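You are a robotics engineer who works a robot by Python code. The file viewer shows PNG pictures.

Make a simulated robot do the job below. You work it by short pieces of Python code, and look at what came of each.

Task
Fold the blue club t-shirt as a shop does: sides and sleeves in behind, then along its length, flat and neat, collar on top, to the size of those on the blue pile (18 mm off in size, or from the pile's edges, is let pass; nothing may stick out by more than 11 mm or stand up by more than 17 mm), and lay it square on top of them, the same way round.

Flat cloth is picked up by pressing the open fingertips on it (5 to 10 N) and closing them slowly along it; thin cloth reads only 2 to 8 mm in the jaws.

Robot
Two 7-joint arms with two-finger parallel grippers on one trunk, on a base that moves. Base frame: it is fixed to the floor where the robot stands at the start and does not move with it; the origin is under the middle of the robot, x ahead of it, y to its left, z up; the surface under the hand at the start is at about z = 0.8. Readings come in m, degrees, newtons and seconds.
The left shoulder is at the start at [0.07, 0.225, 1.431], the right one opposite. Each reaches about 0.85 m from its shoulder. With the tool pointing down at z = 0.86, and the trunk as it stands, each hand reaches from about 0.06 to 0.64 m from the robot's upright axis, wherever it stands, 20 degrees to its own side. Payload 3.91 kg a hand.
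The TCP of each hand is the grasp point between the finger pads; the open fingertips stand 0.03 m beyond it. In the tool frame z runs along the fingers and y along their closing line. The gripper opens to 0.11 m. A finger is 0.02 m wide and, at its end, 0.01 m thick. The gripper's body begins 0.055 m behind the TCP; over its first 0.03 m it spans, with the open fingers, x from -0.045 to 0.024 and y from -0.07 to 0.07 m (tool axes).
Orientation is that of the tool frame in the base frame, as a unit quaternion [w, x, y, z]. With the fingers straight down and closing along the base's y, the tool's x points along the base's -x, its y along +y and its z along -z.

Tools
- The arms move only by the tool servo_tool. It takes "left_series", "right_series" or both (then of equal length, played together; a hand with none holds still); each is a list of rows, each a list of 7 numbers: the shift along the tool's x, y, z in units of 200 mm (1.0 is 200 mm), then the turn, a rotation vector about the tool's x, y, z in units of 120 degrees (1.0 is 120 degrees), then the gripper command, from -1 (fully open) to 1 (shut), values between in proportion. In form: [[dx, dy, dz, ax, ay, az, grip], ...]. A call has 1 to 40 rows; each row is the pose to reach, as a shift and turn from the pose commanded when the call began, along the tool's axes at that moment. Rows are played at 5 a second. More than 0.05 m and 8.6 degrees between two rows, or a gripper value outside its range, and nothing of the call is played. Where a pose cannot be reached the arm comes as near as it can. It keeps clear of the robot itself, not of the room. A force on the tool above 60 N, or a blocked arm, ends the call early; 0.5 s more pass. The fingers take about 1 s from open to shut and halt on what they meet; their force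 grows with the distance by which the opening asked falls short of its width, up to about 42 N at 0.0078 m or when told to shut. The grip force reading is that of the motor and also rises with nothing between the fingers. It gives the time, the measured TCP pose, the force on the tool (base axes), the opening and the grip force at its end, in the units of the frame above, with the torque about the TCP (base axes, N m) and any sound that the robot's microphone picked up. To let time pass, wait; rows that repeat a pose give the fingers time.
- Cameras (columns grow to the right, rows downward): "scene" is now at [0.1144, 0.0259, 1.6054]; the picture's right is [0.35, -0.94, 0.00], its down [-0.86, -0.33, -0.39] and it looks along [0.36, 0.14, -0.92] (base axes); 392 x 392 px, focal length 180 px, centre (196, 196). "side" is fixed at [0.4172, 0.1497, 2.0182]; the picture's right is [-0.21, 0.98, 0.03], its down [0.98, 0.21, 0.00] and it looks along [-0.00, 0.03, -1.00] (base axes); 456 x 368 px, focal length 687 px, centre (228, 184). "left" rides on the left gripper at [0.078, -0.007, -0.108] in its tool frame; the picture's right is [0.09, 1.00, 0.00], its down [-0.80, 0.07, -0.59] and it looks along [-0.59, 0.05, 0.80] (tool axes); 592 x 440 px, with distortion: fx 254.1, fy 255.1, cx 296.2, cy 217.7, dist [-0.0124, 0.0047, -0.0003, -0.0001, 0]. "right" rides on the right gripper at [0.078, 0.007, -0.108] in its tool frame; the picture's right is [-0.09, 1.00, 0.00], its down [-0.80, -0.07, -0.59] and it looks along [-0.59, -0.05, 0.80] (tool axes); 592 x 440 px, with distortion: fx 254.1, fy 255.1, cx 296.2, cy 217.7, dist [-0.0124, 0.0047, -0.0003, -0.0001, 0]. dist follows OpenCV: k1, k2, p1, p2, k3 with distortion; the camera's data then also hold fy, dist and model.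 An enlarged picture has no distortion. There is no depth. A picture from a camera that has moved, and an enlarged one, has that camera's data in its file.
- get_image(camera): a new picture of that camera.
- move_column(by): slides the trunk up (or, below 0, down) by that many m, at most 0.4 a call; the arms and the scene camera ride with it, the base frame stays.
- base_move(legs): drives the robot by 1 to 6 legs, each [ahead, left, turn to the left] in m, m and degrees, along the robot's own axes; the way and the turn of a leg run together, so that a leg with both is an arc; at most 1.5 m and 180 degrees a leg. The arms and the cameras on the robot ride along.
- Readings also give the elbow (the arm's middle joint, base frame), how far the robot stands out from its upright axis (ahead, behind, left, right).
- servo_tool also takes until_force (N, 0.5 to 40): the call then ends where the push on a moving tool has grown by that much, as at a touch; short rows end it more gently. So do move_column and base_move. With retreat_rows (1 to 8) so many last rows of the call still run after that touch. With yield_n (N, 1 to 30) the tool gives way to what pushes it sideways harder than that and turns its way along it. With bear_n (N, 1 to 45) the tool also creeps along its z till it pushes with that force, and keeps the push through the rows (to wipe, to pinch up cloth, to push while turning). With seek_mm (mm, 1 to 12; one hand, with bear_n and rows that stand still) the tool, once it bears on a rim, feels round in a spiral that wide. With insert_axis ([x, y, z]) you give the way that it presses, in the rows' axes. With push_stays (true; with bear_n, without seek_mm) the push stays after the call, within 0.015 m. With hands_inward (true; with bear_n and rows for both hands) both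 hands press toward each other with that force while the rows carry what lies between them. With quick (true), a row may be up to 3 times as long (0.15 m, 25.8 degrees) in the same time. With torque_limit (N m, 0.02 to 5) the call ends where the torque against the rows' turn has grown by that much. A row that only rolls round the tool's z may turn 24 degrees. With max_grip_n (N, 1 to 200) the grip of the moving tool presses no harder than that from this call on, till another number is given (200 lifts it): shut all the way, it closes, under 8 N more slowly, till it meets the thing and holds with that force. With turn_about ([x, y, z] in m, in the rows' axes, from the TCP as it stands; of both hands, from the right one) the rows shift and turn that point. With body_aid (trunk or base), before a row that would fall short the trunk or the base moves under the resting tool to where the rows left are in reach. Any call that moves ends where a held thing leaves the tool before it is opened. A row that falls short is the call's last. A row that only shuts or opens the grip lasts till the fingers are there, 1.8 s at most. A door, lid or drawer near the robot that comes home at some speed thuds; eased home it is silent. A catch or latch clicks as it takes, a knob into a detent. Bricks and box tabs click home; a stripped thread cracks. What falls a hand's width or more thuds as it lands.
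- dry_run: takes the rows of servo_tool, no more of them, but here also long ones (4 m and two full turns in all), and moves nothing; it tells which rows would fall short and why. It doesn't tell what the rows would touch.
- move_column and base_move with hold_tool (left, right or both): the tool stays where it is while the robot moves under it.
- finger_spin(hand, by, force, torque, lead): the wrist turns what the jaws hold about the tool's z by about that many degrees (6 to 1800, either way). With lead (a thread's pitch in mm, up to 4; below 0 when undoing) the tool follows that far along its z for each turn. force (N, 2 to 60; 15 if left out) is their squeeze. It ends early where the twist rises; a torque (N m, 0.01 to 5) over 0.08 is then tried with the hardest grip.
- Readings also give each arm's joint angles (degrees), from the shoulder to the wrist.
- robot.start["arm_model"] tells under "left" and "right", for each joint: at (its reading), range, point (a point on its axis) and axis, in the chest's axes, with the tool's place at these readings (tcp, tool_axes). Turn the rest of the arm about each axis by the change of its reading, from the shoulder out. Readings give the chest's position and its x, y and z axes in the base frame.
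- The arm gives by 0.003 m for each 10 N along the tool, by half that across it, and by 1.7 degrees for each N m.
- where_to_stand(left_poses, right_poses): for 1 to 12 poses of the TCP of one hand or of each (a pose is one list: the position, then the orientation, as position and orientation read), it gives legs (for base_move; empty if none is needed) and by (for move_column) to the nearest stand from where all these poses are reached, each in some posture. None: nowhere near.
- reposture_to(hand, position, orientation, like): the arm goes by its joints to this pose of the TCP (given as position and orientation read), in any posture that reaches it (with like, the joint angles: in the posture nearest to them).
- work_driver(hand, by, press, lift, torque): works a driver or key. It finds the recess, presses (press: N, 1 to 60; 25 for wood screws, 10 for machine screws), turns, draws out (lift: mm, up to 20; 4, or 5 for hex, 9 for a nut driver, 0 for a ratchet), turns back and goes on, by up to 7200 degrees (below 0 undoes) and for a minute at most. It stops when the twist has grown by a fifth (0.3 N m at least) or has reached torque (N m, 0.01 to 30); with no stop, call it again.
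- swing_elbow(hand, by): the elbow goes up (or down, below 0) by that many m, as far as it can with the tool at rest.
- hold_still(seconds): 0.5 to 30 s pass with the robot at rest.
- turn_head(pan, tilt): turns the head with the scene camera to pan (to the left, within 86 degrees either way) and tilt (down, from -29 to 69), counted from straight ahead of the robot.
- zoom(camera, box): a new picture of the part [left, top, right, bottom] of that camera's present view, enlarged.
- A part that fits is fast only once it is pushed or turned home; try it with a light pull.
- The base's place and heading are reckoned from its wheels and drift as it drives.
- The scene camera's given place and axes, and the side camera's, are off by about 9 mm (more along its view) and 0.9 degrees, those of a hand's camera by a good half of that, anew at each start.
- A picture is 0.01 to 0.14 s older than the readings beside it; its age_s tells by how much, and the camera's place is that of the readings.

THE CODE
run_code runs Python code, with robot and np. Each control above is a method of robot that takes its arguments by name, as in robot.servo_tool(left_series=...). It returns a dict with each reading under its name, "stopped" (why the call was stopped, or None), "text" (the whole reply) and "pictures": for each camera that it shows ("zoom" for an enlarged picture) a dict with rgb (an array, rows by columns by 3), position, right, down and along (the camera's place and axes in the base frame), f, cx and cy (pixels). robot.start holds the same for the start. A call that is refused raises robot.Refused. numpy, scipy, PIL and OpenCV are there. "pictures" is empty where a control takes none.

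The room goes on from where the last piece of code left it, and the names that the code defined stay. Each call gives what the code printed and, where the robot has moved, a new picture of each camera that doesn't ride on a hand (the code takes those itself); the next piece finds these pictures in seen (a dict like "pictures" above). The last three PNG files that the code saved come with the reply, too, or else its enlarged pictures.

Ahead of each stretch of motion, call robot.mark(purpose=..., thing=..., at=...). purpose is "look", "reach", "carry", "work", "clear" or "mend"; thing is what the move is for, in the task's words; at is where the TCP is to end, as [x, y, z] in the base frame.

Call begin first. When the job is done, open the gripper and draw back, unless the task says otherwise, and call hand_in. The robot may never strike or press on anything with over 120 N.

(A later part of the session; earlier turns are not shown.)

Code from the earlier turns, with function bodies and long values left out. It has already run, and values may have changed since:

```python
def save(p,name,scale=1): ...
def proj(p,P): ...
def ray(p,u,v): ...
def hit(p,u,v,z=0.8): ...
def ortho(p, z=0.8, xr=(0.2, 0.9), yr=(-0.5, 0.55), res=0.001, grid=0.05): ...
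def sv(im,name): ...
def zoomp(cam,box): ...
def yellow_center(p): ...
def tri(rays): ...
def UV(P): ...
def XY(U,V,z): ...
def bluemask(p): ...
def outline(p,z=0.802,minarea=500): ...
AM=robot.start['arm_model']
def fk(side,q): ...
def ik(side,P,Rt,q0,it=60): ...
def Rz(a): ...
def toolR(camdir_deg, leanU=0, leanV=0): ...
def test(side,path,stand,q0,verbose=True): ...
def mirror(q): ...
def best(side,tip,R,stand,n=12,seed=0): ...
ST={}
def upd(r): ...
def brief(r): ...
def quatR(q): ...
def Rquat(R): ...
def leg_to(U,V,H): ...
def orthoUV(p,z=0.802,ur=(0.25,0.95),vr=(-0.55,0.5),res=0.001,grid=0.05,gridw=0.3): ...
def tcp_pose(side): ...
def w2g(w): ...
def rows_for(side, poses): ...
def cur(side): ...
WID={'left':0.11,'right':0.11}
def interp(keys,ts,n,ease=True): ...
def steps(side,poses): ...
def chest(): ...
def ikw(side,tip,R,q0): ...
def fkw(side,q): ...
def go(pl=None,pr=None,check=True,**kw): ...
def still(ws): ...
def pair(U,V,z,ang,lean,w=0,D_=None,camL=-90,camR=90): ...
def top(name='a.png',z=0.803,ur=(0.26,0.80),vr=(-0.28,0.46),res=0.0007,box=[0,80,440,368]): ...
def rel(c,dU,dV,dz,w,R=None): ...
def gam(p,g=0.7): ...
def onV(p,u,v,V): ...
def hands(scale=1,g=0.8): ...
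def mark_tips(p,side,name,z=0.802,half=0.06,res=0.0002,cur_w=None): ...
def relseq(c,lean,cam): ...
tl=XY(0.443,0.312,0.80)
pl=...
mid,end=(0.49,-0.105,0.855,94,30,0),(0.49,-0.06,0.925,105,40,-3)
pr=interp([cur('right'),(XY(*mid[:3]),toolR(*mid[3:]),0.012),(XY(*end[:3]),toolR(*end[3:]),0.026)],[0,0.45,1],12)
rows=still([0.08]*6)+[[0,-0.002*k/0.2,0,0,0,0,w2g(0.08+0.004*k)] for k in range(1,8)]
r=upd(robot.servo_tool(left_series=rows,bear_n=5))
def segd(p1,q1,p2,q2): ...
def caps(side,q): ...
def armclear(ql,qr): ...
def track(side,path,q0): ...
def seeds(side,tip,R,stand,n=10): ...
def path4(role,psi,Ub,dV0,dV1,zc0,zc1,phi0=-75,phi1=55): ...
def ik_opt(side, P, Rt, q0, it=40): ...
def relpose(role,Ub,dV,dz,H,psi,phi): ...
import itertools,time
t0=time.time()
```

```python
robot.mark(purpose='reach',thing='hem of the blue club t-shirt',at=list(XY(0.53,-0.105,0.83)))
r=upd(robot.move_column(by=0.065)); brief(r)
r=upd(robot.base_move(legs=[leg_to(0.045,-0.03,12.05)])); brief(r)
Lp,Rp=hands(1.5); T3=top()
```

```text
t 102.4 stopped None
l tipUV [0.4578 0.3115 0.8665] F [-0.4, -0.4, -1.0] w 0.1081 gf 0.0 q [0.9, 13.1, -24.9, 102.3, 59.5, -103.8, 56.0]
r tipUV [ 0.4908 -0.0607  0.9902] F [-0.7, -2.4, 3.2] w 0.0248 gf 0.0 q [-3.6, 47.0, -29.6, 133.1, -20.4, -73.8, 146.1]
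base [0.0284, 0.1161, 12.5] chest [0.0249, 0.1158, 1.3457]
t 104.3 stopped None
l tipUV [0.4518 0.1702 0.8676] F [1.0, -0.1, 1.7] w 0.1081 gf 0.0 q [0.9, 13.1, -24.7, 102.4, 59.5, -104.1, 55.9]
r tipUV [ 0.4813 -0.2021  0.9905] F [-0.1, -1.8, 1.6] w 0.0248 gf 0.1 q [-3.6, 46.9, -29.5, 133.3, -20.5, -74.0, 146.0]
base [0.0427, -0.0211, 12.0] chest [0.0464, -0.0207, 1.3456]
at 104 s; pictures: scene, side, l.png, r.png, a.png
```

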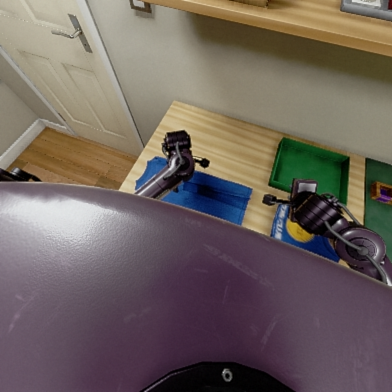

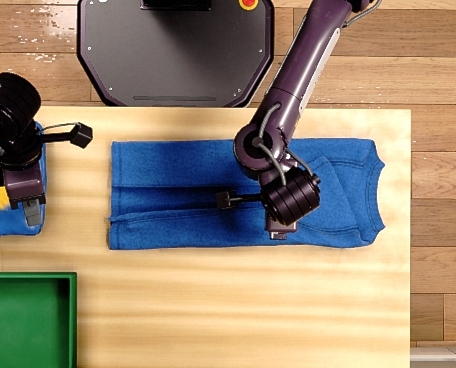

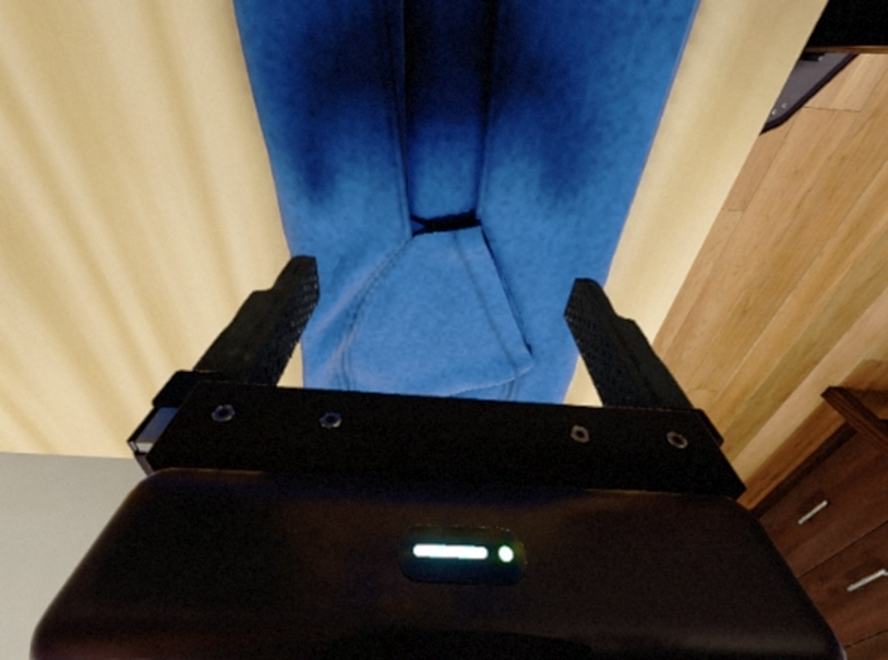

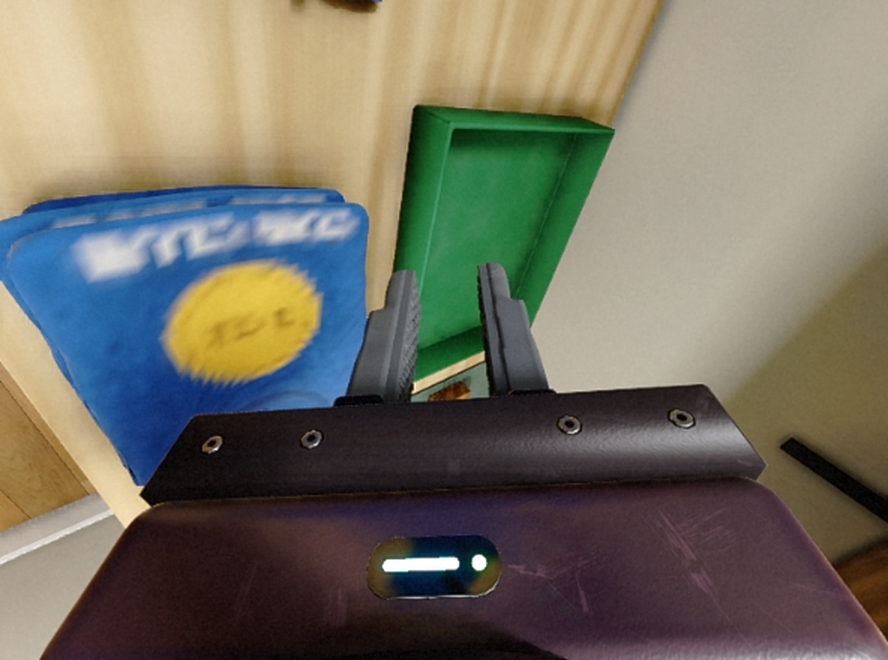

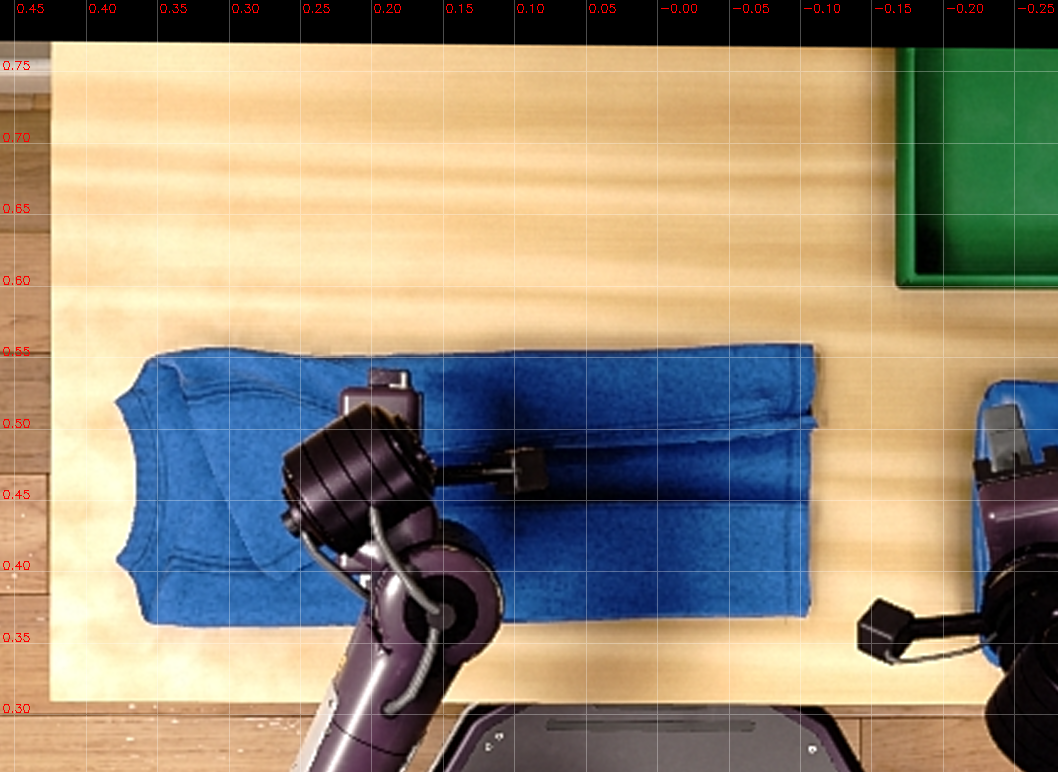

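```python
PZ2=zoomp('right',[0,100,280,330]); save(PZ2,'a.png',2)
WH=0.028
def tryp(pl=None,pr=None):
    a={}
    if pl is not None: a['left_series']=rows_for('left',pl); print('L steps',np.round(steps('left',pl),3))
    if pr is not None: a['right_series']=rows_for('right',pr); print('R steps',np.round(steps('right',pr),3))
    t=robot.dry_run(**a)['text']; print(t[:520]); return 'every row is in reach' in t
def simq(side,poses,every=3):
    q=ST[side+'_joint angles']; out=[]
    for i,(t_,R_,w_) in enumerate(poses):
        q,ep,er=ikw(side,t_,R_,q); out.append(q)
        if i%every==every-1: print(side[0],i+1,np.round(q),round(ep,4))
    return out
pl=interp([cur('left'),(XY(0.51,0.05,0.875),toolR(-50,3),0.07),(XY(0.53,-0.08,0.85),toolR(-5,-3),WH),(XY(0.53,-0.105,0.822),toolR(0,-3),WH)],[0,0.4,0.82,1],18)
pr=interp([cur('right'),(XY(0.43,-0.16,0.93),toolR(140,25),WH),(XY(0.39,-0.11,0.855),toolR(175,7),WH),(XY(0.384,-0.103,0.822),toolR(180,4),WH)],[0,0.4,0.82,1],18)
tryp(pl,pr); ql=simq('left',pl); qr=simq('right',pr); print([round(armclear(a_,b_),3) for a_,b_ in zip(ql,qr)])
```

```text
L steps [0.022 6.655]
R steps [0.015 5.753]
left hand would fall short: row 11, 12, 13, 14, 15, 16, 17, 18 (row 11: the arm would meet the robot's body; short by 0.018 m and 5.0 degrees; another posture of the arm reaches the last pose; with body_aid the robot looks for a place from which the rows are in reach)
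l 3 [   8.   11.  -31.   96.   63. -104.   70.] 0.0
l 6 [  16.    5.  -38.   87.   70. -103.   89.] 0.0
l 9 [  23.   -3.  -42.   75.   76. -102.  106.] 0.0
l 12 [ 27. -20. -33.  56.  78. -91. 121.] 0.0001
l 15 [ 26. -21. -31.  54.  44. -89. 170.] 0.0
l 18 [ 23. -21. -32.  56.  46. -85. 170.] 0.0194
r 3 [ -7.  38. -24. 131. -32. -76. 137.] 0.0
r 6 [-10.  27. -20. 128. -45. -80. 124.] 0.0
r 9 [-11.  16. -17. 123. -55. -85. 110.] 0.0
r 12 [-11.   6. -16. 115. -62. -90.  96.] 0.0
r 15 [ -8.   2. -16. 105. -67. -93.  86.] 0.0
r 18 [ -6.   4. -19. 100. -67. -89.  86.] 0.0001
[np.float64(0.169), np.float64(0.158), np.float64(0.143), np.float64(0.13), np.float64(0.119), np.float64(0.096), np.float64(0.068), np.float64(0.043), np.float64(0.022), np.float64(0.011), np.float64(0.016), np.float64(0.006), np.float64(-0.007), np.float64(-0.016), np.float64(-0.02), np.float64(-0.027), np.float64(-0.031), np.float64(-0.032)]
at 104 s; pictures: scene, side, a.png
```

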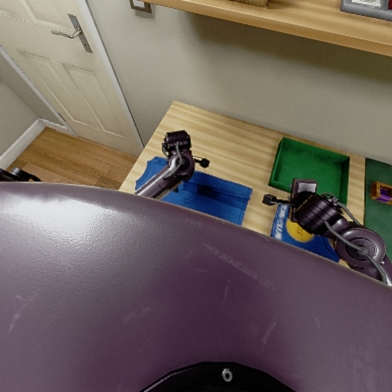

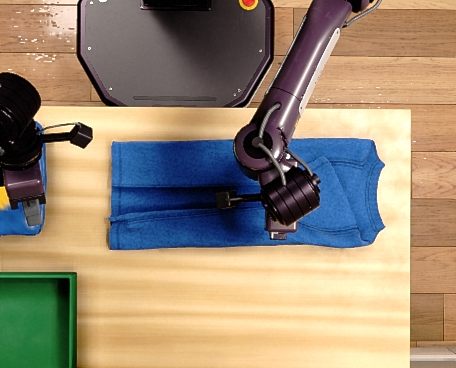

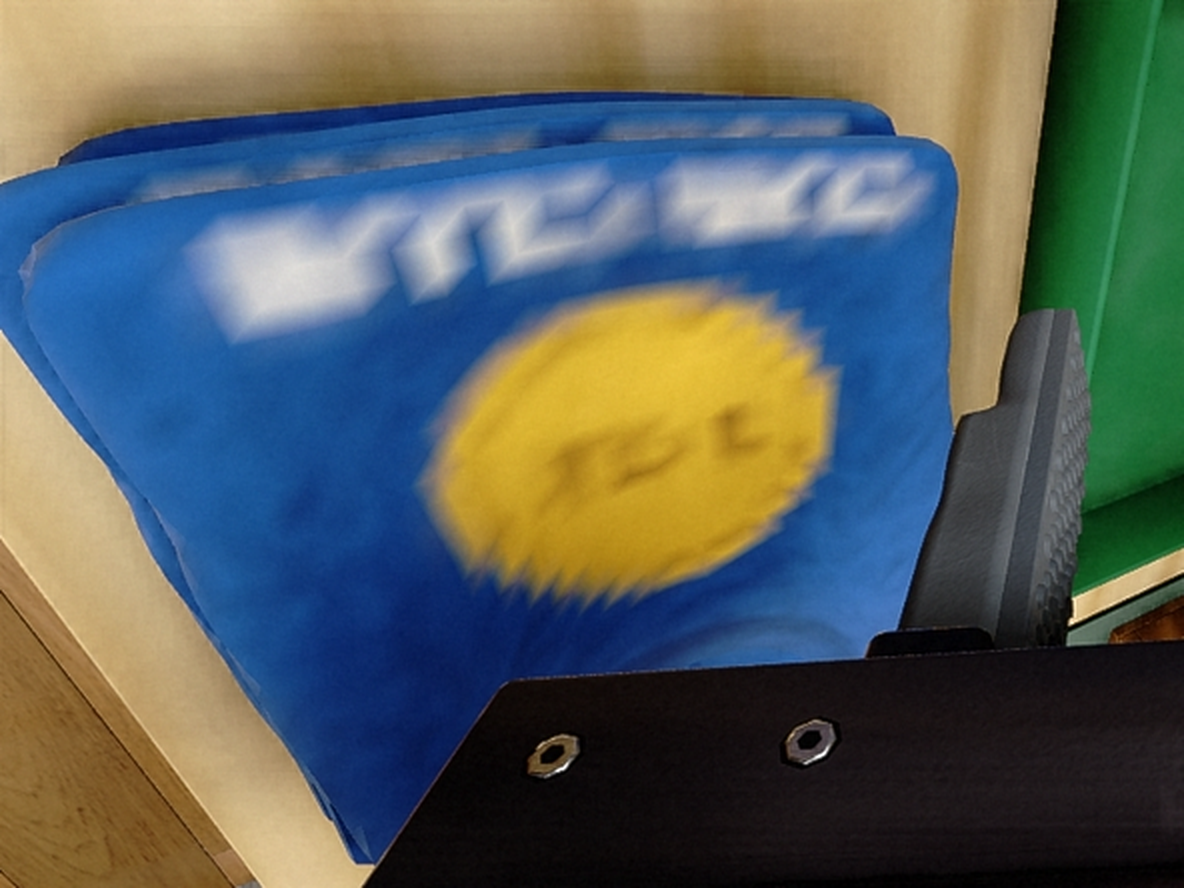

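```python
def rel2(tipU,dV,dz,Ub,H,cam,psi,phi):
    tip=XY(tipU-Ub,-dV,-dz); R=toolR(cam,psi,phi); Rc=Rz(12.05+H)
    return Rc.T@(tip-0.03*R[:,2]),Rc.T@R
def camclear(side,q):
    c=caps(side,q); return segd(c[5][0],c[5][1],c[1][0],c[1][1])-c[5][2]-c[1][2]
out=[]
for H,dV in ((0,0.0),(0,0.075),(-15,0.075),(-15,0.12),(-25,0.15),(-25,0.22),(-35,0.24),(-35,0.3),(-45,0.35)):
    for camL,q7 in ((0,-140),(0,150),(180,0)):
        a_=ik_opt('left',*rel2(0.53,dV,0.53,0.04,H,camL,-2,0),[30,15,-30,70,0,-85,q7])
        b_=ik_opt('right',*rel2(0.384,dV,0.53,0.04,H,180,4,0),[10,20,-30,100,0,-90,20])
        print(H,dV,camL,np.round(a_[0]).astype(int),'%.3f'%a_[1],np.round(b_[0]).astype(int),'%.3f'%b_[1],'clear %.3f'%armclear(a_[0],b_[0]),'cam %.3f %.3f'%(camclear('left',a_[0]),camclear('right',b_[0])))
```

```text
0 0.0 0 [ 31  -6 -25  53 -62 -80 -94] 0.000 [ -3   6 -44  98   3 -89  41] 0.000 clear 0.045 cam 0.079 0.033
0 0.0 0 [ 21 -17 -27  59  47 -85 164] 0.000 [ -3   6 -44  98   3 -89  41] 0.000 clear -0.048 cam 0.108 0.033
0 0.0 180 [ 31  -6 -26  52 -63 -79  87] 0.000 [ -3   6 -44  98   3 -89  41] 0.000 clear 0.008 cam 0.073 0.033
0 0.075 0 [ 39 -13 -35  39 -54 -73 -93] 0.000 [-11  10 -33 105   6 -87  27] 0.000 clear 0.060 cam 0.083 0.026
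0 0.075 0 [ 22 -21 -32  56  45 -83 170] 0.021 [-11  10 -33 105   6 -87  27] 0.000 clear -0.030 cam 0.110 0.026
0 0.075 180 [ 39 -13 -34  39 -54 -74  87] 0.000 [-11  10 -33 105   6 -87  27] 0.000 clear 0.008 cam 0.079 0.026
-15 0.075 0 [ 23  -4 -14  63 -55 -86 -95] 0.000 [ -1   4 -42  95  -4 -88  31] 0.000 clear 0.053 cam 0.075 0.027
-15 0.075 0 [ 20 -14 -22  63  56 -86 164] 0.000 [ -1   4 -42  95  -4 -88  31] 0.000 clear -0.038 cam 0.108 0.027
-15 0.075 180 [ 23  -4 -14  63 -56 -86  86] 0.000 [ -1   4 -42  95  -4 -88  31] 0.000 clear 0.008 cam 0.068 0.027
-15 0.12 0 [ 35  -4 -27  49 -65 -75 -77] 0.000 [ -5   5 -36  98   0 -88  21] 0.000 clear 0.060 cam 0.071 0.022
-15 0.12 0 [ 24 -19 -21  54  53 -82 170] 0.000 [ -5   5 -36  98   0 -88  21] 0.000 clear -0.029 cam 0.110 0.022
-15 0.12 180 [ 34  -4 -26  49 -64 -76 102] 0.000 [ -5   5 -36  98   0 -88  21] 0.000 clear 0.008 cam 0.087 0.022
-25 0.15 0 [ 26  -2 -13  59 -59 -84 -83] 0.000 [  0   2 -37  92 -10 -88  22] 0.000 clear 0.060 cam 0.068 0.023
-25 0.15 0 [ 23 -15 -17  59  60 -84 167] 0.000 [  0   2 -37  92 -10 -88  22] 0.000 clear -0.028 cam 0.109 0.023
-25 0.15 180 [ 26  -2 -14  59 -60 -84  98] 0.000 [  0   2 -37  92 -10 -88  22] 0.000 clear 0.008 cam 0.079 0.023
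-25 0.22 0 [ 43  -6 -30  37 -58 -69 -72] 0.000 [ -2   2 -25  94 -13 -88  13] 0.000 clear 0.060 cam 0.073 0.020
-25 0.22 0 [ 29 -21 -16  50  57 -80 170] 0.021 [ -2   2 -25  94 -13 -88  13] 0.000 clear -0.007 cam 0.112 0.020
-25 0.22 180 [ 42  -6 -29  37 -58 -70 107] 0.000 [ -2   2 -25  94 -13 -88  13] 0.000 clear 0.008 cam 0.094 0.020
-35 0.24 0 [ 36   1 -19  47 -62 -75 -69] 0.000 [  7  -2 -28  84 -34 -86  27] 0.000 clear 0.060 cam 0.065 0.027
-35 0.24 0 [ 31 -19  -5  48  61 -76 170] 0.000 [  7  -2 -28  84 -34 -86  27] 0.000 clear -0.014 cam 0.113 0.027
-35 0.24 180 [ 35   1 -18  48 -61 -76 110] 0.000 [  7  -2 -28  84 -34 -86  27] 0.000 clear 0.008 cam 0.092 0.027
-35 0.3 0 [ 45  -6 -22  31 -45 -71 -82] 0.000 [ 11  -1 -19  80 -48 -85  32] 0.000 clear 0.060 cam 0.077 0.031
-35 0.3 0 [ 36 -21  -4  42  57 -76 170] 0.032 [ 11  -1 -19  80 -48 -85  32] 0.000 clear 0.011 cam 0.113 0.031
-35 0.3 180 [ 45  -6 -22  31 -44 -71  98] 0.000 [ 11  -1 -19  80 -48 -85  32] 0.000 clear 0.008 cam 0.088 0.031
-45 0.35 0 [ 46  -1 -18  30 -45 -70 -78] 0.000 [ 57   8 -83  58 -68 -28  86] 0.000 clear 0.060 cam 0.075 0.103
-45 0.35 0 [ 61 -17  39   6  59 -41 170] 0.001 [ 57   8 -83  58 -68 -28  86] 0.000 clear 0.028 cam 0.121 0.103
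-45 0.35 180 [ 46  -1 -18  30 -45 -70 102] 0.000 [ 57   8 -83  58 -68 -28  86] 0.000 clear 0.008 cam 0.091 0.103
at 104 s; pictures: none, as the robot has not moved
```

```python
for H in (-15,-25,-35):
  for nm,dz,phi,psiF,psiN in (('pinch',0.53,0,0,4),('carry',0.33,-15,10,14),('carry0',0.33,0,0,4),('lay',0.48,-35,10,14),('lay0',0.48,-35,0,4)):
    row=[]
    for dV in np.arange(-0.05,0.41,0.05):
        a_=ik_opt('left',*rel2(0.52,dV,dz,0.04,H,0,psiF,phi),[30,15,-30,70,-50,-75,-90],it=25)
        b_=ik_opt('right',*rel2(0.375,dV,dz,0.04,H,180,psiN,phi),[10,20,-30,100,0,-80,20],it=25)
        okk=max(a_[1],b_[1])<0.002 and max(a_[2],b_[2])<1
        row.append('%3.0f/%2.0f'%(min(a_[3],b_[3]),1000*min(armclear(a_[0],b_[0]),0.099)) if okk else '  --  ')
    print(H,'%-6s'%nm,' '.join(row))
print('dV        ',' '.join('%6.2f'%v for v in np.arange(-0.05,0.41,0.05)))
```

```text
-15 pinch    2/-4   7/16   6/41   4/54   2/54  -5/54   --     --     --     --  
-15 carry    --     --     --     --     --     --   -10/15   --     --     --  
-15 carry0   --     --     --     --     --     --     --     --     --     --  
-15 lay    -10/52  -0/52   3/52   4/52   6/52   9/52  14/52  13/52   1/52   --  
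-15 lay0     --     --     --     --     2/54   3/54   7/54   9/54  -5/54   --  
-25 pinch   -4/-13   2/ 5   6/23   6/49   6/54   6/54  -2/54 -12/54   --     --  
-25 carry    --     --     --     --     --     2/ 3  -2/ 9  -7/17   1/52 -11/52
-25 carry0   --     --     --     --     --     --     --     --     --     --  
-25 lay      --    -8/52   1/52   7/52   9/52  12/52  15/52  20/52  17/52   5/52
-25 lay0     --   -13/54  -3/54   2/54   4/54   6/54   9/54  12/54  14/54   0/54
-35 pinch  -10/-23  -4/-4   0/10   4/28   6/54   7/54   7/54   3/54  -8/54   --  
-35 carry    --     --     --     --     2/-0   3/ 1   5/12   2/16  -3/23   5/52
-35 carry0   --     --     --     --     --     --     --     --     --     --  
-35 lay      --     --    -6/52   2/52  10/52  15/52  18/52  22/52  27/52  22/52
-35 lay0     --     --   -11/54  -3/54   4/54   9/54  11/54  14/54  18/54  20/54
dV          -0.05   0.00   0.05   0.10   0.15   0.20   0.25   0.30   0.35   0.40
at 104 s; pictures: none, as the robot has not moved
```

```python
for H in (-25,-35):
  for nm,dz,phi,psiF,psiN in (('c',0.33,-40,0,4),('c',0.33,-55,0,4),('c',0.33,-40,12,16),('c',0.33,-55,12,16),('m',0.42,-20,0,4),('m',0.42,-20,10,14),('low',0.47,0,0,4),('p',0.56,0,0,4)):
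    row=[]
    for dV in np.arange(0.10,0.51,0.05):
        a_=ik_opt('left',*rel2(0.52,dV,dz,0.04,H,0,psiF,phi),[30,15,-30,70,-50,-75,-90],it=25)
        b_=ik_opt('right',*rel2(0.375,dV,dz,0.04,H,180,psiN,phi),[10,20,-30,100,0,-80,20],it=25)
        okk=max(a_[1],b_[1])<0.002 and max(a_[2],b_[2])<1
        row.append('%3.0f/%2.0f'%(min(a_[3],b_[3]),1000*min(armclear(a_[0],b_[0]),0.099)) if okk else '  --  ')
        if abs(dV-0.3)<0.01: ex=(np.round(a_[0]).astype(int),np.round(b_[0]).astype(int))
    print(H,nm,dz,'%3d %2d'%(phi,psiF),' '.join(row),*ex)
print('dV               ',' '.join('%6.2f'%v for v in np.arange(0.10,0.51,0.05)))
```

```text
-25 c 0.33 -40  0   --     --     --     --     --     --     --     2/54   --   [ 49  19 -49  83 -64 -26 -34] [  24   30  -57  118   -4 -113   26]
-25 c 0.33 -55  0   --     --     --     --     --     --     --     2/55   0/54 [ 40  27 -50  89 -46 -14 -43] [  34   32  -71  115  -10 -113   38]
-25 c 0.33 -40 12   --     --     --     --     --     6/51  12/51   5/51  -9/51 [ 56  26 -67  93 -49 -33 -23] [  31   34  -68  122    0 -113   30]
-25 c 0.33 -55 12   --     --     --     --     --     --     5/51  12/51   3/51 [ 48  34 -69  99 -26 -24 -34] [  42   35  -82  119   -9 -113   43]
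-25 m 0.42 -20  0   --   -10/-25 -10/-4   6/54   9/54   4/54 -12/54   --     --   [ 58   6 -63  58 -69 -29 -33] [  12   21  -45  109   11 -106    7]
-25 m 0.42 -20 10  -6/-18  -2/41  13/52  16/52  18/52   7/52  -6/52   --     --   [ 62  10 -76  69 -62 -33 -22] [  9  28 -48 116  16 -95   7]
-25 low 0.47   0  0   6/ 7   3/15  -1/25  -3/54  -9/54   --     --     --     --   [ 49 -17 -25  30 -46 -77 -81] [  2   6 -26 102  41 -99 -38]
-25 p 0.56   0  0  10/54  12/54   6/54  -3/54   --     --     --     --     --   [  44  -21  -22   20   -6  -68 -119] [  5   8 -14  84 -55 -78  43]
-35 c 0.33 -40  0   --     --     --     --     --     --     2/54   7/54   8/54 [ 22 -21  19  90 -82 -79 -76] [  35   20  -70  109    5 -113   19]
-35 c 0.33 -55  0   --     --     --     --     --     --     --     4/54  10/54 [ 30  38 -39  99 -45 -16 -40] [  47   19  -87  105    6 -113   27]
-35 c 0.33 -40 12   --     --     --     --     3/51   8/51  14/51  19/51  11/51 [ 45  37 -55 103 -51 -37 -22] [  39   23  -77  114    5 -112   24]
-35 c 0.33 -55 12   --     --     --     --     --     2/51   8/51  15/51  20/51 [ 38  46 -60 107 -23 -27 -34] [  48   23  -88  111   -7 -113   38]
-35 m 0.42 -20  0 -10/-51  -8/-33  -8/-16  -8/ 8  10/54  13/54   9/54  -6/54   --   [ 48  18 -48  71 -74 -38 -30] [  20   14  -55  101   16 -105    1]
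-35 m 0.42 -20 10  -9/-33  -4/-0   2/52   9/52  19/52  22/52  12/52  -2/52   --   [ 54  23 -65  80 -65 -40 -19] [ 17  20 -57 108  17 -95   2]
-35 low 0.47   0  0   4/ 6   6/11   5/15   1/29   1/54  -4/54   --     --     --   [ 43  -7 -17  44 -65 -82 -63] [  7   0 -33  94  33 -97 -35]
-35 p 0.56   0  0   4/54   7/54  10/54  10/54   1/54   --     --     --     --   [ 42  -7 -27  30 -36 -68 -86] [ 16   6 -28  74 -58 -74  49]
dV                  0.10   0.15   0.20   0.25   0.30   0.35   0.40   0.45   0.50
at 104 s; pictures: none, as the robot has not moved
```

```python
for dV in (0.2,0.23,0.26):
    a_=ik_opt('left',*rel2(0.53,dV,0.545,0.025,-35,0,2,0),[30,15,-30,70,-50,-75,-90],it=25); b_=ik_opt('right',*rel2(0.384,dV,0.545,0.025,-35,180,4,0),[10,20,-30,100,0,-80,20],it=25)
    print(dV,np.round(a_[0]),a_[1],np.round(b_[0]),b_[1],armclear(a_[0],b_[0]))
robot.mark(purpose='reach',thing='hem of the blue club t-shirt',at=list(XY(0.53,-0.105,0.83)))
r=upd(robot.base_move(legs=[leg_to(0.025,0.125,12.05-35)])); brief(r)
Lp,Rp=hands(1.2)
```

```text
0.2 [ 28.   6. -19.  58. -57. -75. -74.] 1.681550573584042e-06 [ 16.  -2. -37.  74. -51. -80.  53.] 1.051889372616892e-06 0.05053181718543001
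0.23 [ 36.   5. -27.  49. -58. -69. -68.] 1.6685301993771511e-06 [ 16.  -1. -33.  74. -53. -79.  51.] 1.1449470526092046e-06 0.05053181071504287
0.26 [ 41.   1. -31.  40. -53. -66. -70.] 1.632378728319208e-06 [ 18.   1. -31.  72. -57. -78.  51.] 1.4322959591996028e-06 0.05053179916451486
t 106.9 stopped None
l tipUV [0.4769 0.0639 0.8674] F [-1.4, -0.7, -0.1] w 0.1081 gf 0.0 q [0.9, 13.2, -24.7, 102.4, 59.5, -104.1, 55.8]
r tipUV [ 0.2943 -0.2619  0.9908] F [-1.0, -0.8, 2.4] w 0.0248 gf 0.0 q [-3.6, 46.9, -29.5, 133.3, -20.5, -74.1, 146.0]
base [-0.0062, 0.1319, -22.0] chest [-0.0024, 0.1286, 1.3457]
at 107 s; pictures: scene, side, l.png, r.png
```

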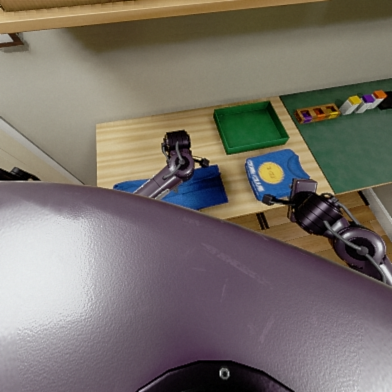

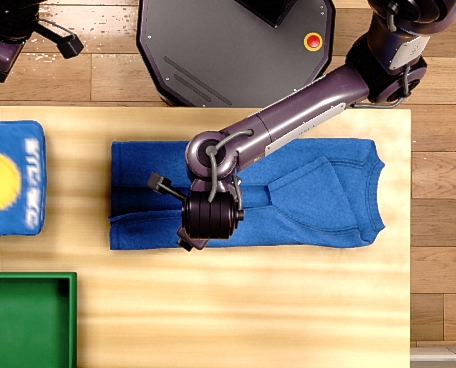

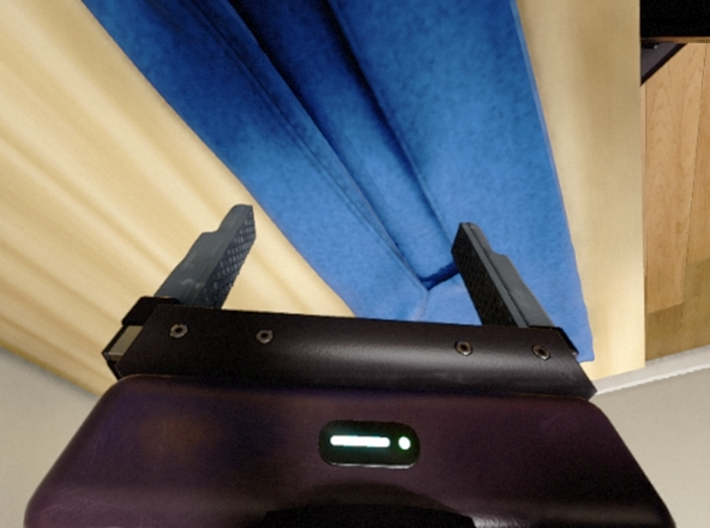

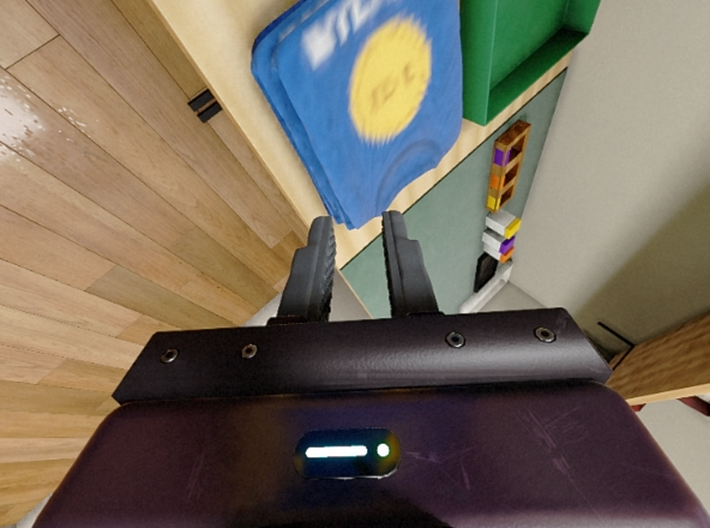

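```python
PZ3=zoomp('scene',[235,135,325,225]); PZ4=zoomp('right',[190,0,400,200]); save(PZ3,'a.png',2); save(PZ4,'b.png',2)
c,Rc=chest()
def tgt(side,tip,R,q0):
    return ik_opt(side,Rc.T@(tip-0.03*R[:,2]-c),Rc.T@R,q0)
qL=tgt('left',XY(0.53,-0.09,0.865),toolR(0,2),[30,10,-25,60,-55,-80,-70]); print(qL)
qa=np.array(ST['left_joint angles'])
for s in np.linspace(0,1,9):
    q=qa+(qL[0]-qa)*s; p,R,pts=fkw('left',q); print('  tip',np.round(UV(p+0.03*R[:,2]),3),np.round(R[:,2],2),'cam %.3f'%camclear('left',q),'arms %.3f'%armclear(q,ST['right_joint angles']))
pr=interp([cur('right'),(XY(0.345,-0.17,0.935),toolR(125,18,-8),WH),(XY(0.38,-0.11,0.86),toolR(172,6),WH),(XY(0.384,-0.103,0.825),toolR(180,4),WH)],[0,0.42,0.85,1],20)
tryp(pr=pr); qr=simq('right',pr)
```

```text
(array([  20.7288,   -4.2336,  -11.556 ,   73.801 ,  -17.2156,  -93.7495, -116.5826]), np.float64(7.085094619797093e-05), np.float64(0.006592912557742778), np.float64(3.7664289397361683))
  tip [0.474 0.064 0.87 ] [ 0.01  0.   -1.  ] cam 0.028 arms 0.178
  tip [0.49  0.051 0.868] [ 0.01  0.03 -1.  ] cam 0.012 arms 0.179
  tip [0.505 0.036 0.866] [ 0.02  0.05 -1.  ] cam 0.002 arms 0.181
  tip [0.517 0.019 0.865] [ 0.03  0.07 -1.  ] cam 0.003 arms 0.183
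  tip [0.527 0.    0.864] [ 0.03  0.07 -1.  ] cam 0.014 arms 0.186
  tip [ 0.533 -0.02   0.863] [ 0.04  0.07 -1.  ] cam 0.031 arms 0.188
  tip [ 0.536 -0.042  0.863] [ 0.04  0.06 -1.  ] cam 0.050 arms 0.190
  tip [ 0.535 -0.066  0.863] [ 0.04  0.04 -1.  ] cam 0.068 arms 0.191
  tip [ 0.53  -0.09   0.865] [ 0.03  0.01 -1.  ] cam 0.084 arms 0.186
R steps [0.016 7.456]
every row is in reach
r 3 [ -5.  31. -23. 129. -36. -77. 132.] 0.0
r 6 [ -4.  11. -17. 121. -53. -85. 112.] 0.0
r 9 [ -1.  -2. -14. 111. -63. -93.  93.] 0.0
r 12 [  3.  -6. -15. 101. -68. -94.  81.] 0.0
r 15 [  9.  -8. -17.  89. -73. -94.  71.] 0.0
r 18 [ 15.  -4. -25.  78. -72. -86.  67.] 0.0
at 107 s; pictures: scene, side, a.png, b.png
```

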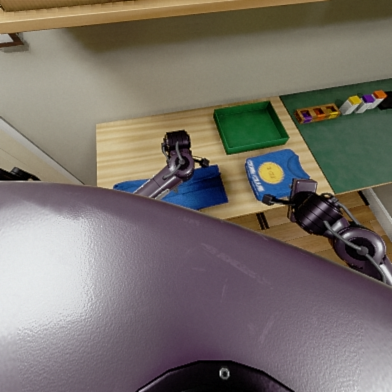

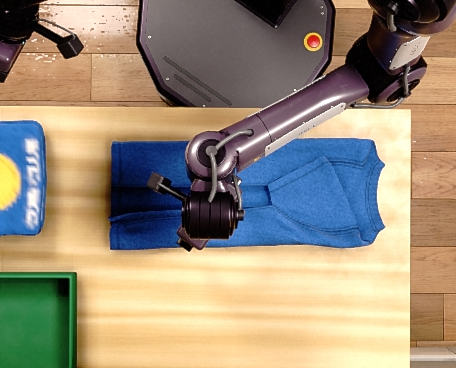

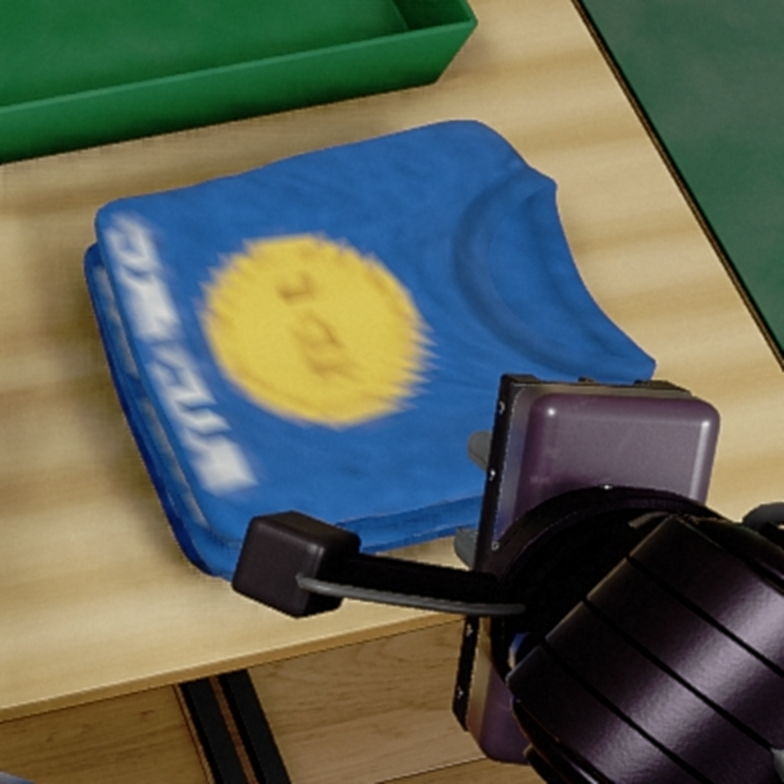

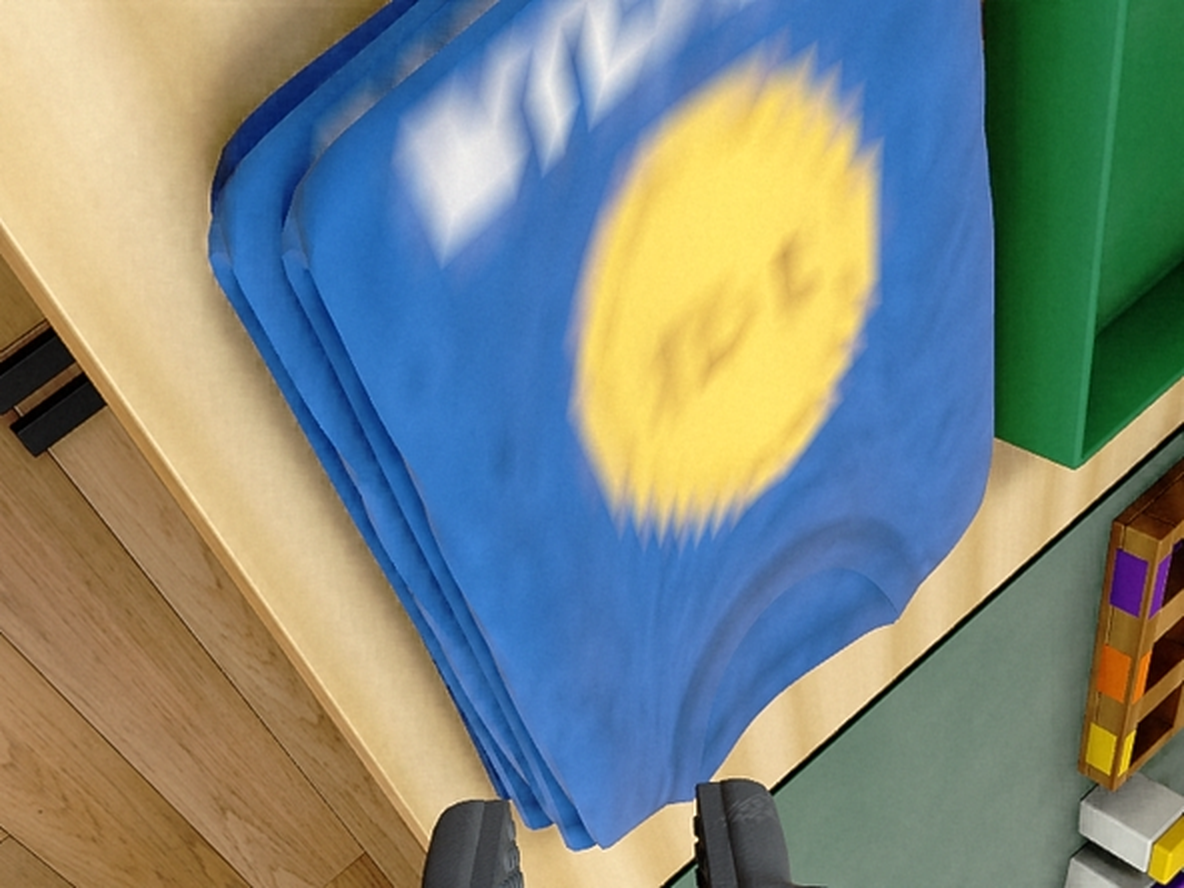

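```python
for nm,a_,b_ in [('tip',(556,185),(896,622)),('1',(296,288),(800,268)),('B',(258,487),(445,262)),('far sh',(482,124),(982,505))]:
    P,e=tri([ray(PZ3,a_[0]/2,a_[1]/2),ray(PZ4,b_[0]/2,b_[1]/2)]); print(nm,UV(P),np.round(e,4))
for z_ in (0.84,0.85,0.86):
    print(z_,'scene',[np.round(UV(hit(PZ3,u/2,v/2,z_))[:2],3).tolist() for u,v in [(556,185),(655,362),(580,290),(482,124),(300,160),(104,205),(130,370),(215,540),(420,507)]])
    print(z_,'right',[np.round(UV(hit(PZ4,u/2,v/2,z_))[:2],3).tolist() for u,v in [(896,622),(668,803),(760,710),(985,490),(990,200),(295,255),(330,145),(490,5),(430,510),(600,845)]])
robot.mark(purpose='reach',thing='hem of the blue club t-shirt',at=list(XY(0.53,-0.105,0.83)))
R=toolR(0,2); tip=XY(0.53,-0.095,0.85)
try:
    r=upd(robot.reposture_to(hand='left',position=list(tip-0.03*R[:,2]),orientation=Rquat(R),like=[32,4,-24,60,-56,-80,-74])); brief(r)
except robot.Refused as e: print('refused',e)
```

```text
tip [ 0.4814 -0.458   0.863 ] [0.0037 0.0037]
1 [ 0.4497 -0.3054  0.8692] [0.0015 0.0015]
B [ 0.3419 -0.2318  0.9056] [0.0007 0.0007]
far sh [ 0.5211 -0.4327  0.868 ] [0.0042 0.0042]
0.84 scene [[0.491, -0.48], [0.383, -0.481], [0.43, -0.463], [0.536, -0.459], [0.536, -0.356], [0.533, -0.247], [0.439, -0.227], [0.344, -0.235], [0.337, -0.335]]
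0.84 right [[0.507, -0.488], [0.383, -0.479], [0.433, -0.473], [0.558, -0.46], [0.555, -0.349], [0.342, -0.248], [0.358, -0.235], [0.402, -0.231], [0.345, -0.314], [0.35, -0.471]]
0.85 scene [[0.486, -0.471], [0.38, -0.472], [0.425, -0.455], [0.53, -0.451], [0.53, -0.35], [0.527, -0.242], [0.434, -0.222], [0.34, -0.23], [0.334, -0.329]]
0.85 right [[0.497, -0.474], [0.378, -0.465], [0.426, -0.459], [0.546, -0.447], [0.543, -0.341], [0.338, -0.243], [0.354, -0.231], [0.396, -0.228], [0.341, -0.307], [0.347, -0.458]]
0.86 scene [[0.48, -0.463], [0.376, -0.464], [0.421, -0.447], [0.524, -0.443], [0.524, -0.343], [0.521, -0.237], [0.43, -0.218], [0.337, -0.225], [0.331, -0.323]]
0.86 right [[0.487, -0.459], [0.373, -0.452], [0.419, -0.445], [0.534, -0.434], [0.531, -0.332], [0.335, -0.239], [0.35, -0.227], [0.39, -0.224], [0.338, -0.3], [0.343, -0.444]]
t 110.3 stopped None
l tipUV [ 0.5302 -0.0951  0.8496] F [-2.2, 0.2, 0.3] w 0.1081 gf 0.1 q [29.2, -1.3, -10.6, 61.4, -63.5, -87.2, -72.6]
r tipUV [ 0.2943 -0.2626  0.9907] F [-0.9, -0.8, 2.5] w 0.0248 gf 0.1 q [-3.7, 47.0, -29.5, 133.5, -20.5, -74.1, 146.0]
base [-0.0061, 0.1321, -22.0] chest [-0.0015, 0.1274, 1.3454]
at 110 s; pictures: scene, side
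```

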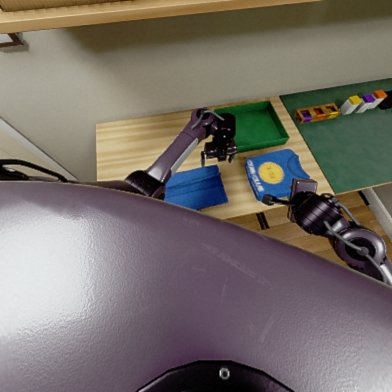

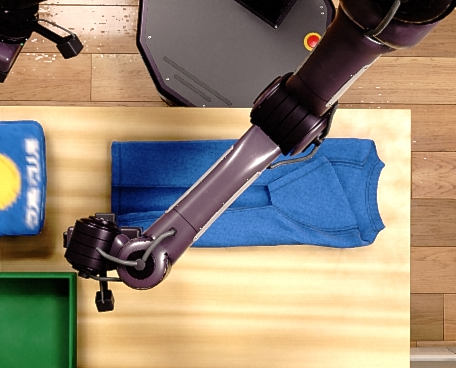

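```python
Lp=robot.get_image(camera='left')['pictures']['left']
sv(orthoUV(gam(Lp),z=0.803,ur=(0.34,0.60),vr=(-0.18,0.02),res=0.0003,grid=0.02),'a.png')
pl=interp([cur('left'),(XY(0.53,-0.098,0.842),toolR(0,2),0.05),(XY(0.53,-0.103,0.826),toolR(0,1),WH)],[0,0.6,1],20)
pr=interp([cur('right'),(XY(0.335,-0.18,0.935),toolR(125,18,-8),WH),(XY(0.378,-0.112,0.86),toolR(172,6),WH),(XY(0.384,-0.103,0.826),toolR(180,4),WH)],[0,0.42,0.85,1],20)
tryp(pl,pr); ql=simq('left',pl,10); qr=simq('right',pr,5); print([round(armclear(a_,b_),3) for a_,b_ in zip(ql,qr)])
```

```text
L steps [0.003 0.139]
R steps [0.015 7.459]
every row is in reach
l 10 [ 30.  -0. -13.  59. -61. -84. -73.] 0.0
l 20 [ 32.   1. -16.  54. -57. -80. -75.] 0.0
r 5 [ -7.  17. -15. 125. -51. -81. 118.] 0.0
r 10 [ -1.  -4. -11. 109. -67. -94.  88.] 0.0
r 15 [  8.  -8. -16.  89. -74. -94.  72.] 0.0
r 20 [ 18.  -2. -29.  75. -71. -83.  66.] 0.0
[np.float64(0.196), np.float64(0.186), np.float64(0.172), np.float64(0.157), np.float64(0.143), np.float64(0.129), np.float64(0.116), np.float64(0.103), np.float64(0.094), np.float64(0.086), np.float64(0.079), np.float64(0.072), np.float64(0.068), np.float64(0.065), np.float64(0.063), np.float64(0.062), np.float64(0.059), np.float64(0.056), np.float64(0.054), np.float64(0.053)]
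at 110 s; pictures: scene, side, a.png
```

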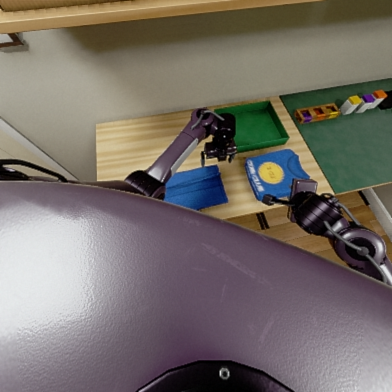

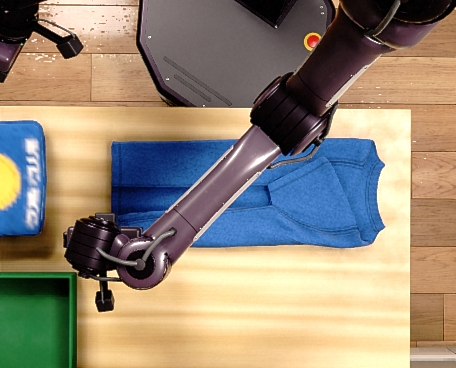

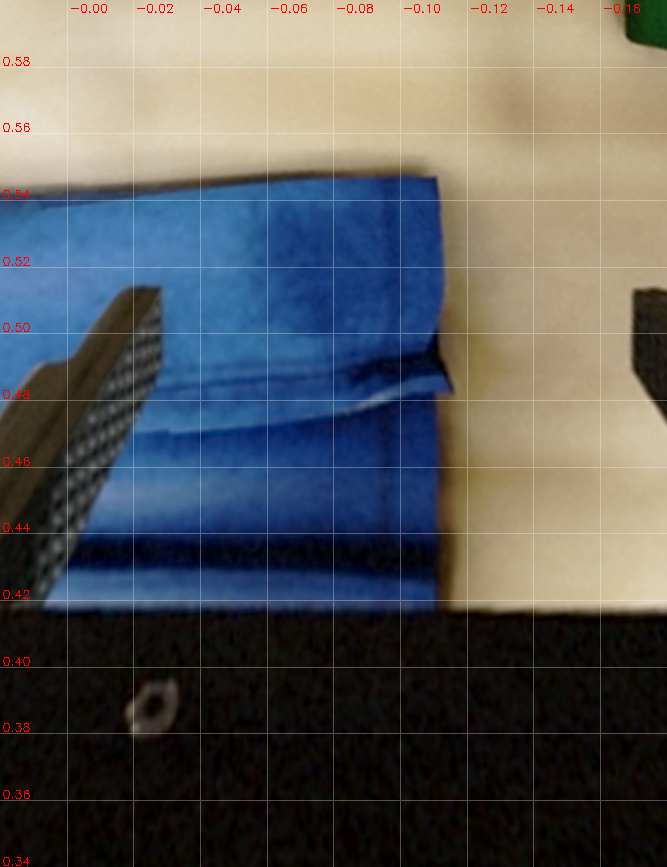

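```python
robot.mark(purpose='reach',thing='hem of the blue club t-shirt',at=list(XY(0.384,-0.103,0.835)))
r=go(pl,pr)
Lp,Rp=hands(1.2)
sv(np.hstack([mark_tips(Lp,'left','a',z=0.804),mark_tips(Rp,'right','b',z=0.804)]),'a.png')
```

```text
t 115.4 stopped None
l tipUV [ 0.5301 -0.1029  0.8265] F [-1.1, -0.9, -1.3] w 0.0282 gf 0.0 q [31.8, 0.1, -15.9, 55.2, -58.3, -81.0, -74.4]
r tipUV [ 0.3843 -0.102   0.8255] F [-0.8, -0.7, 0.8] w 0.0279 gf 0.1 q [14.8, -2.4, -27.6, 77.9, -66.9, -84.5, 60.5]
base [-0.0061, 0.1321, -22.0] chest [-0.0002, 0.1285, 1.3456]
at 115 s; pictures: scene, side, l.png, r.png, a.png
```

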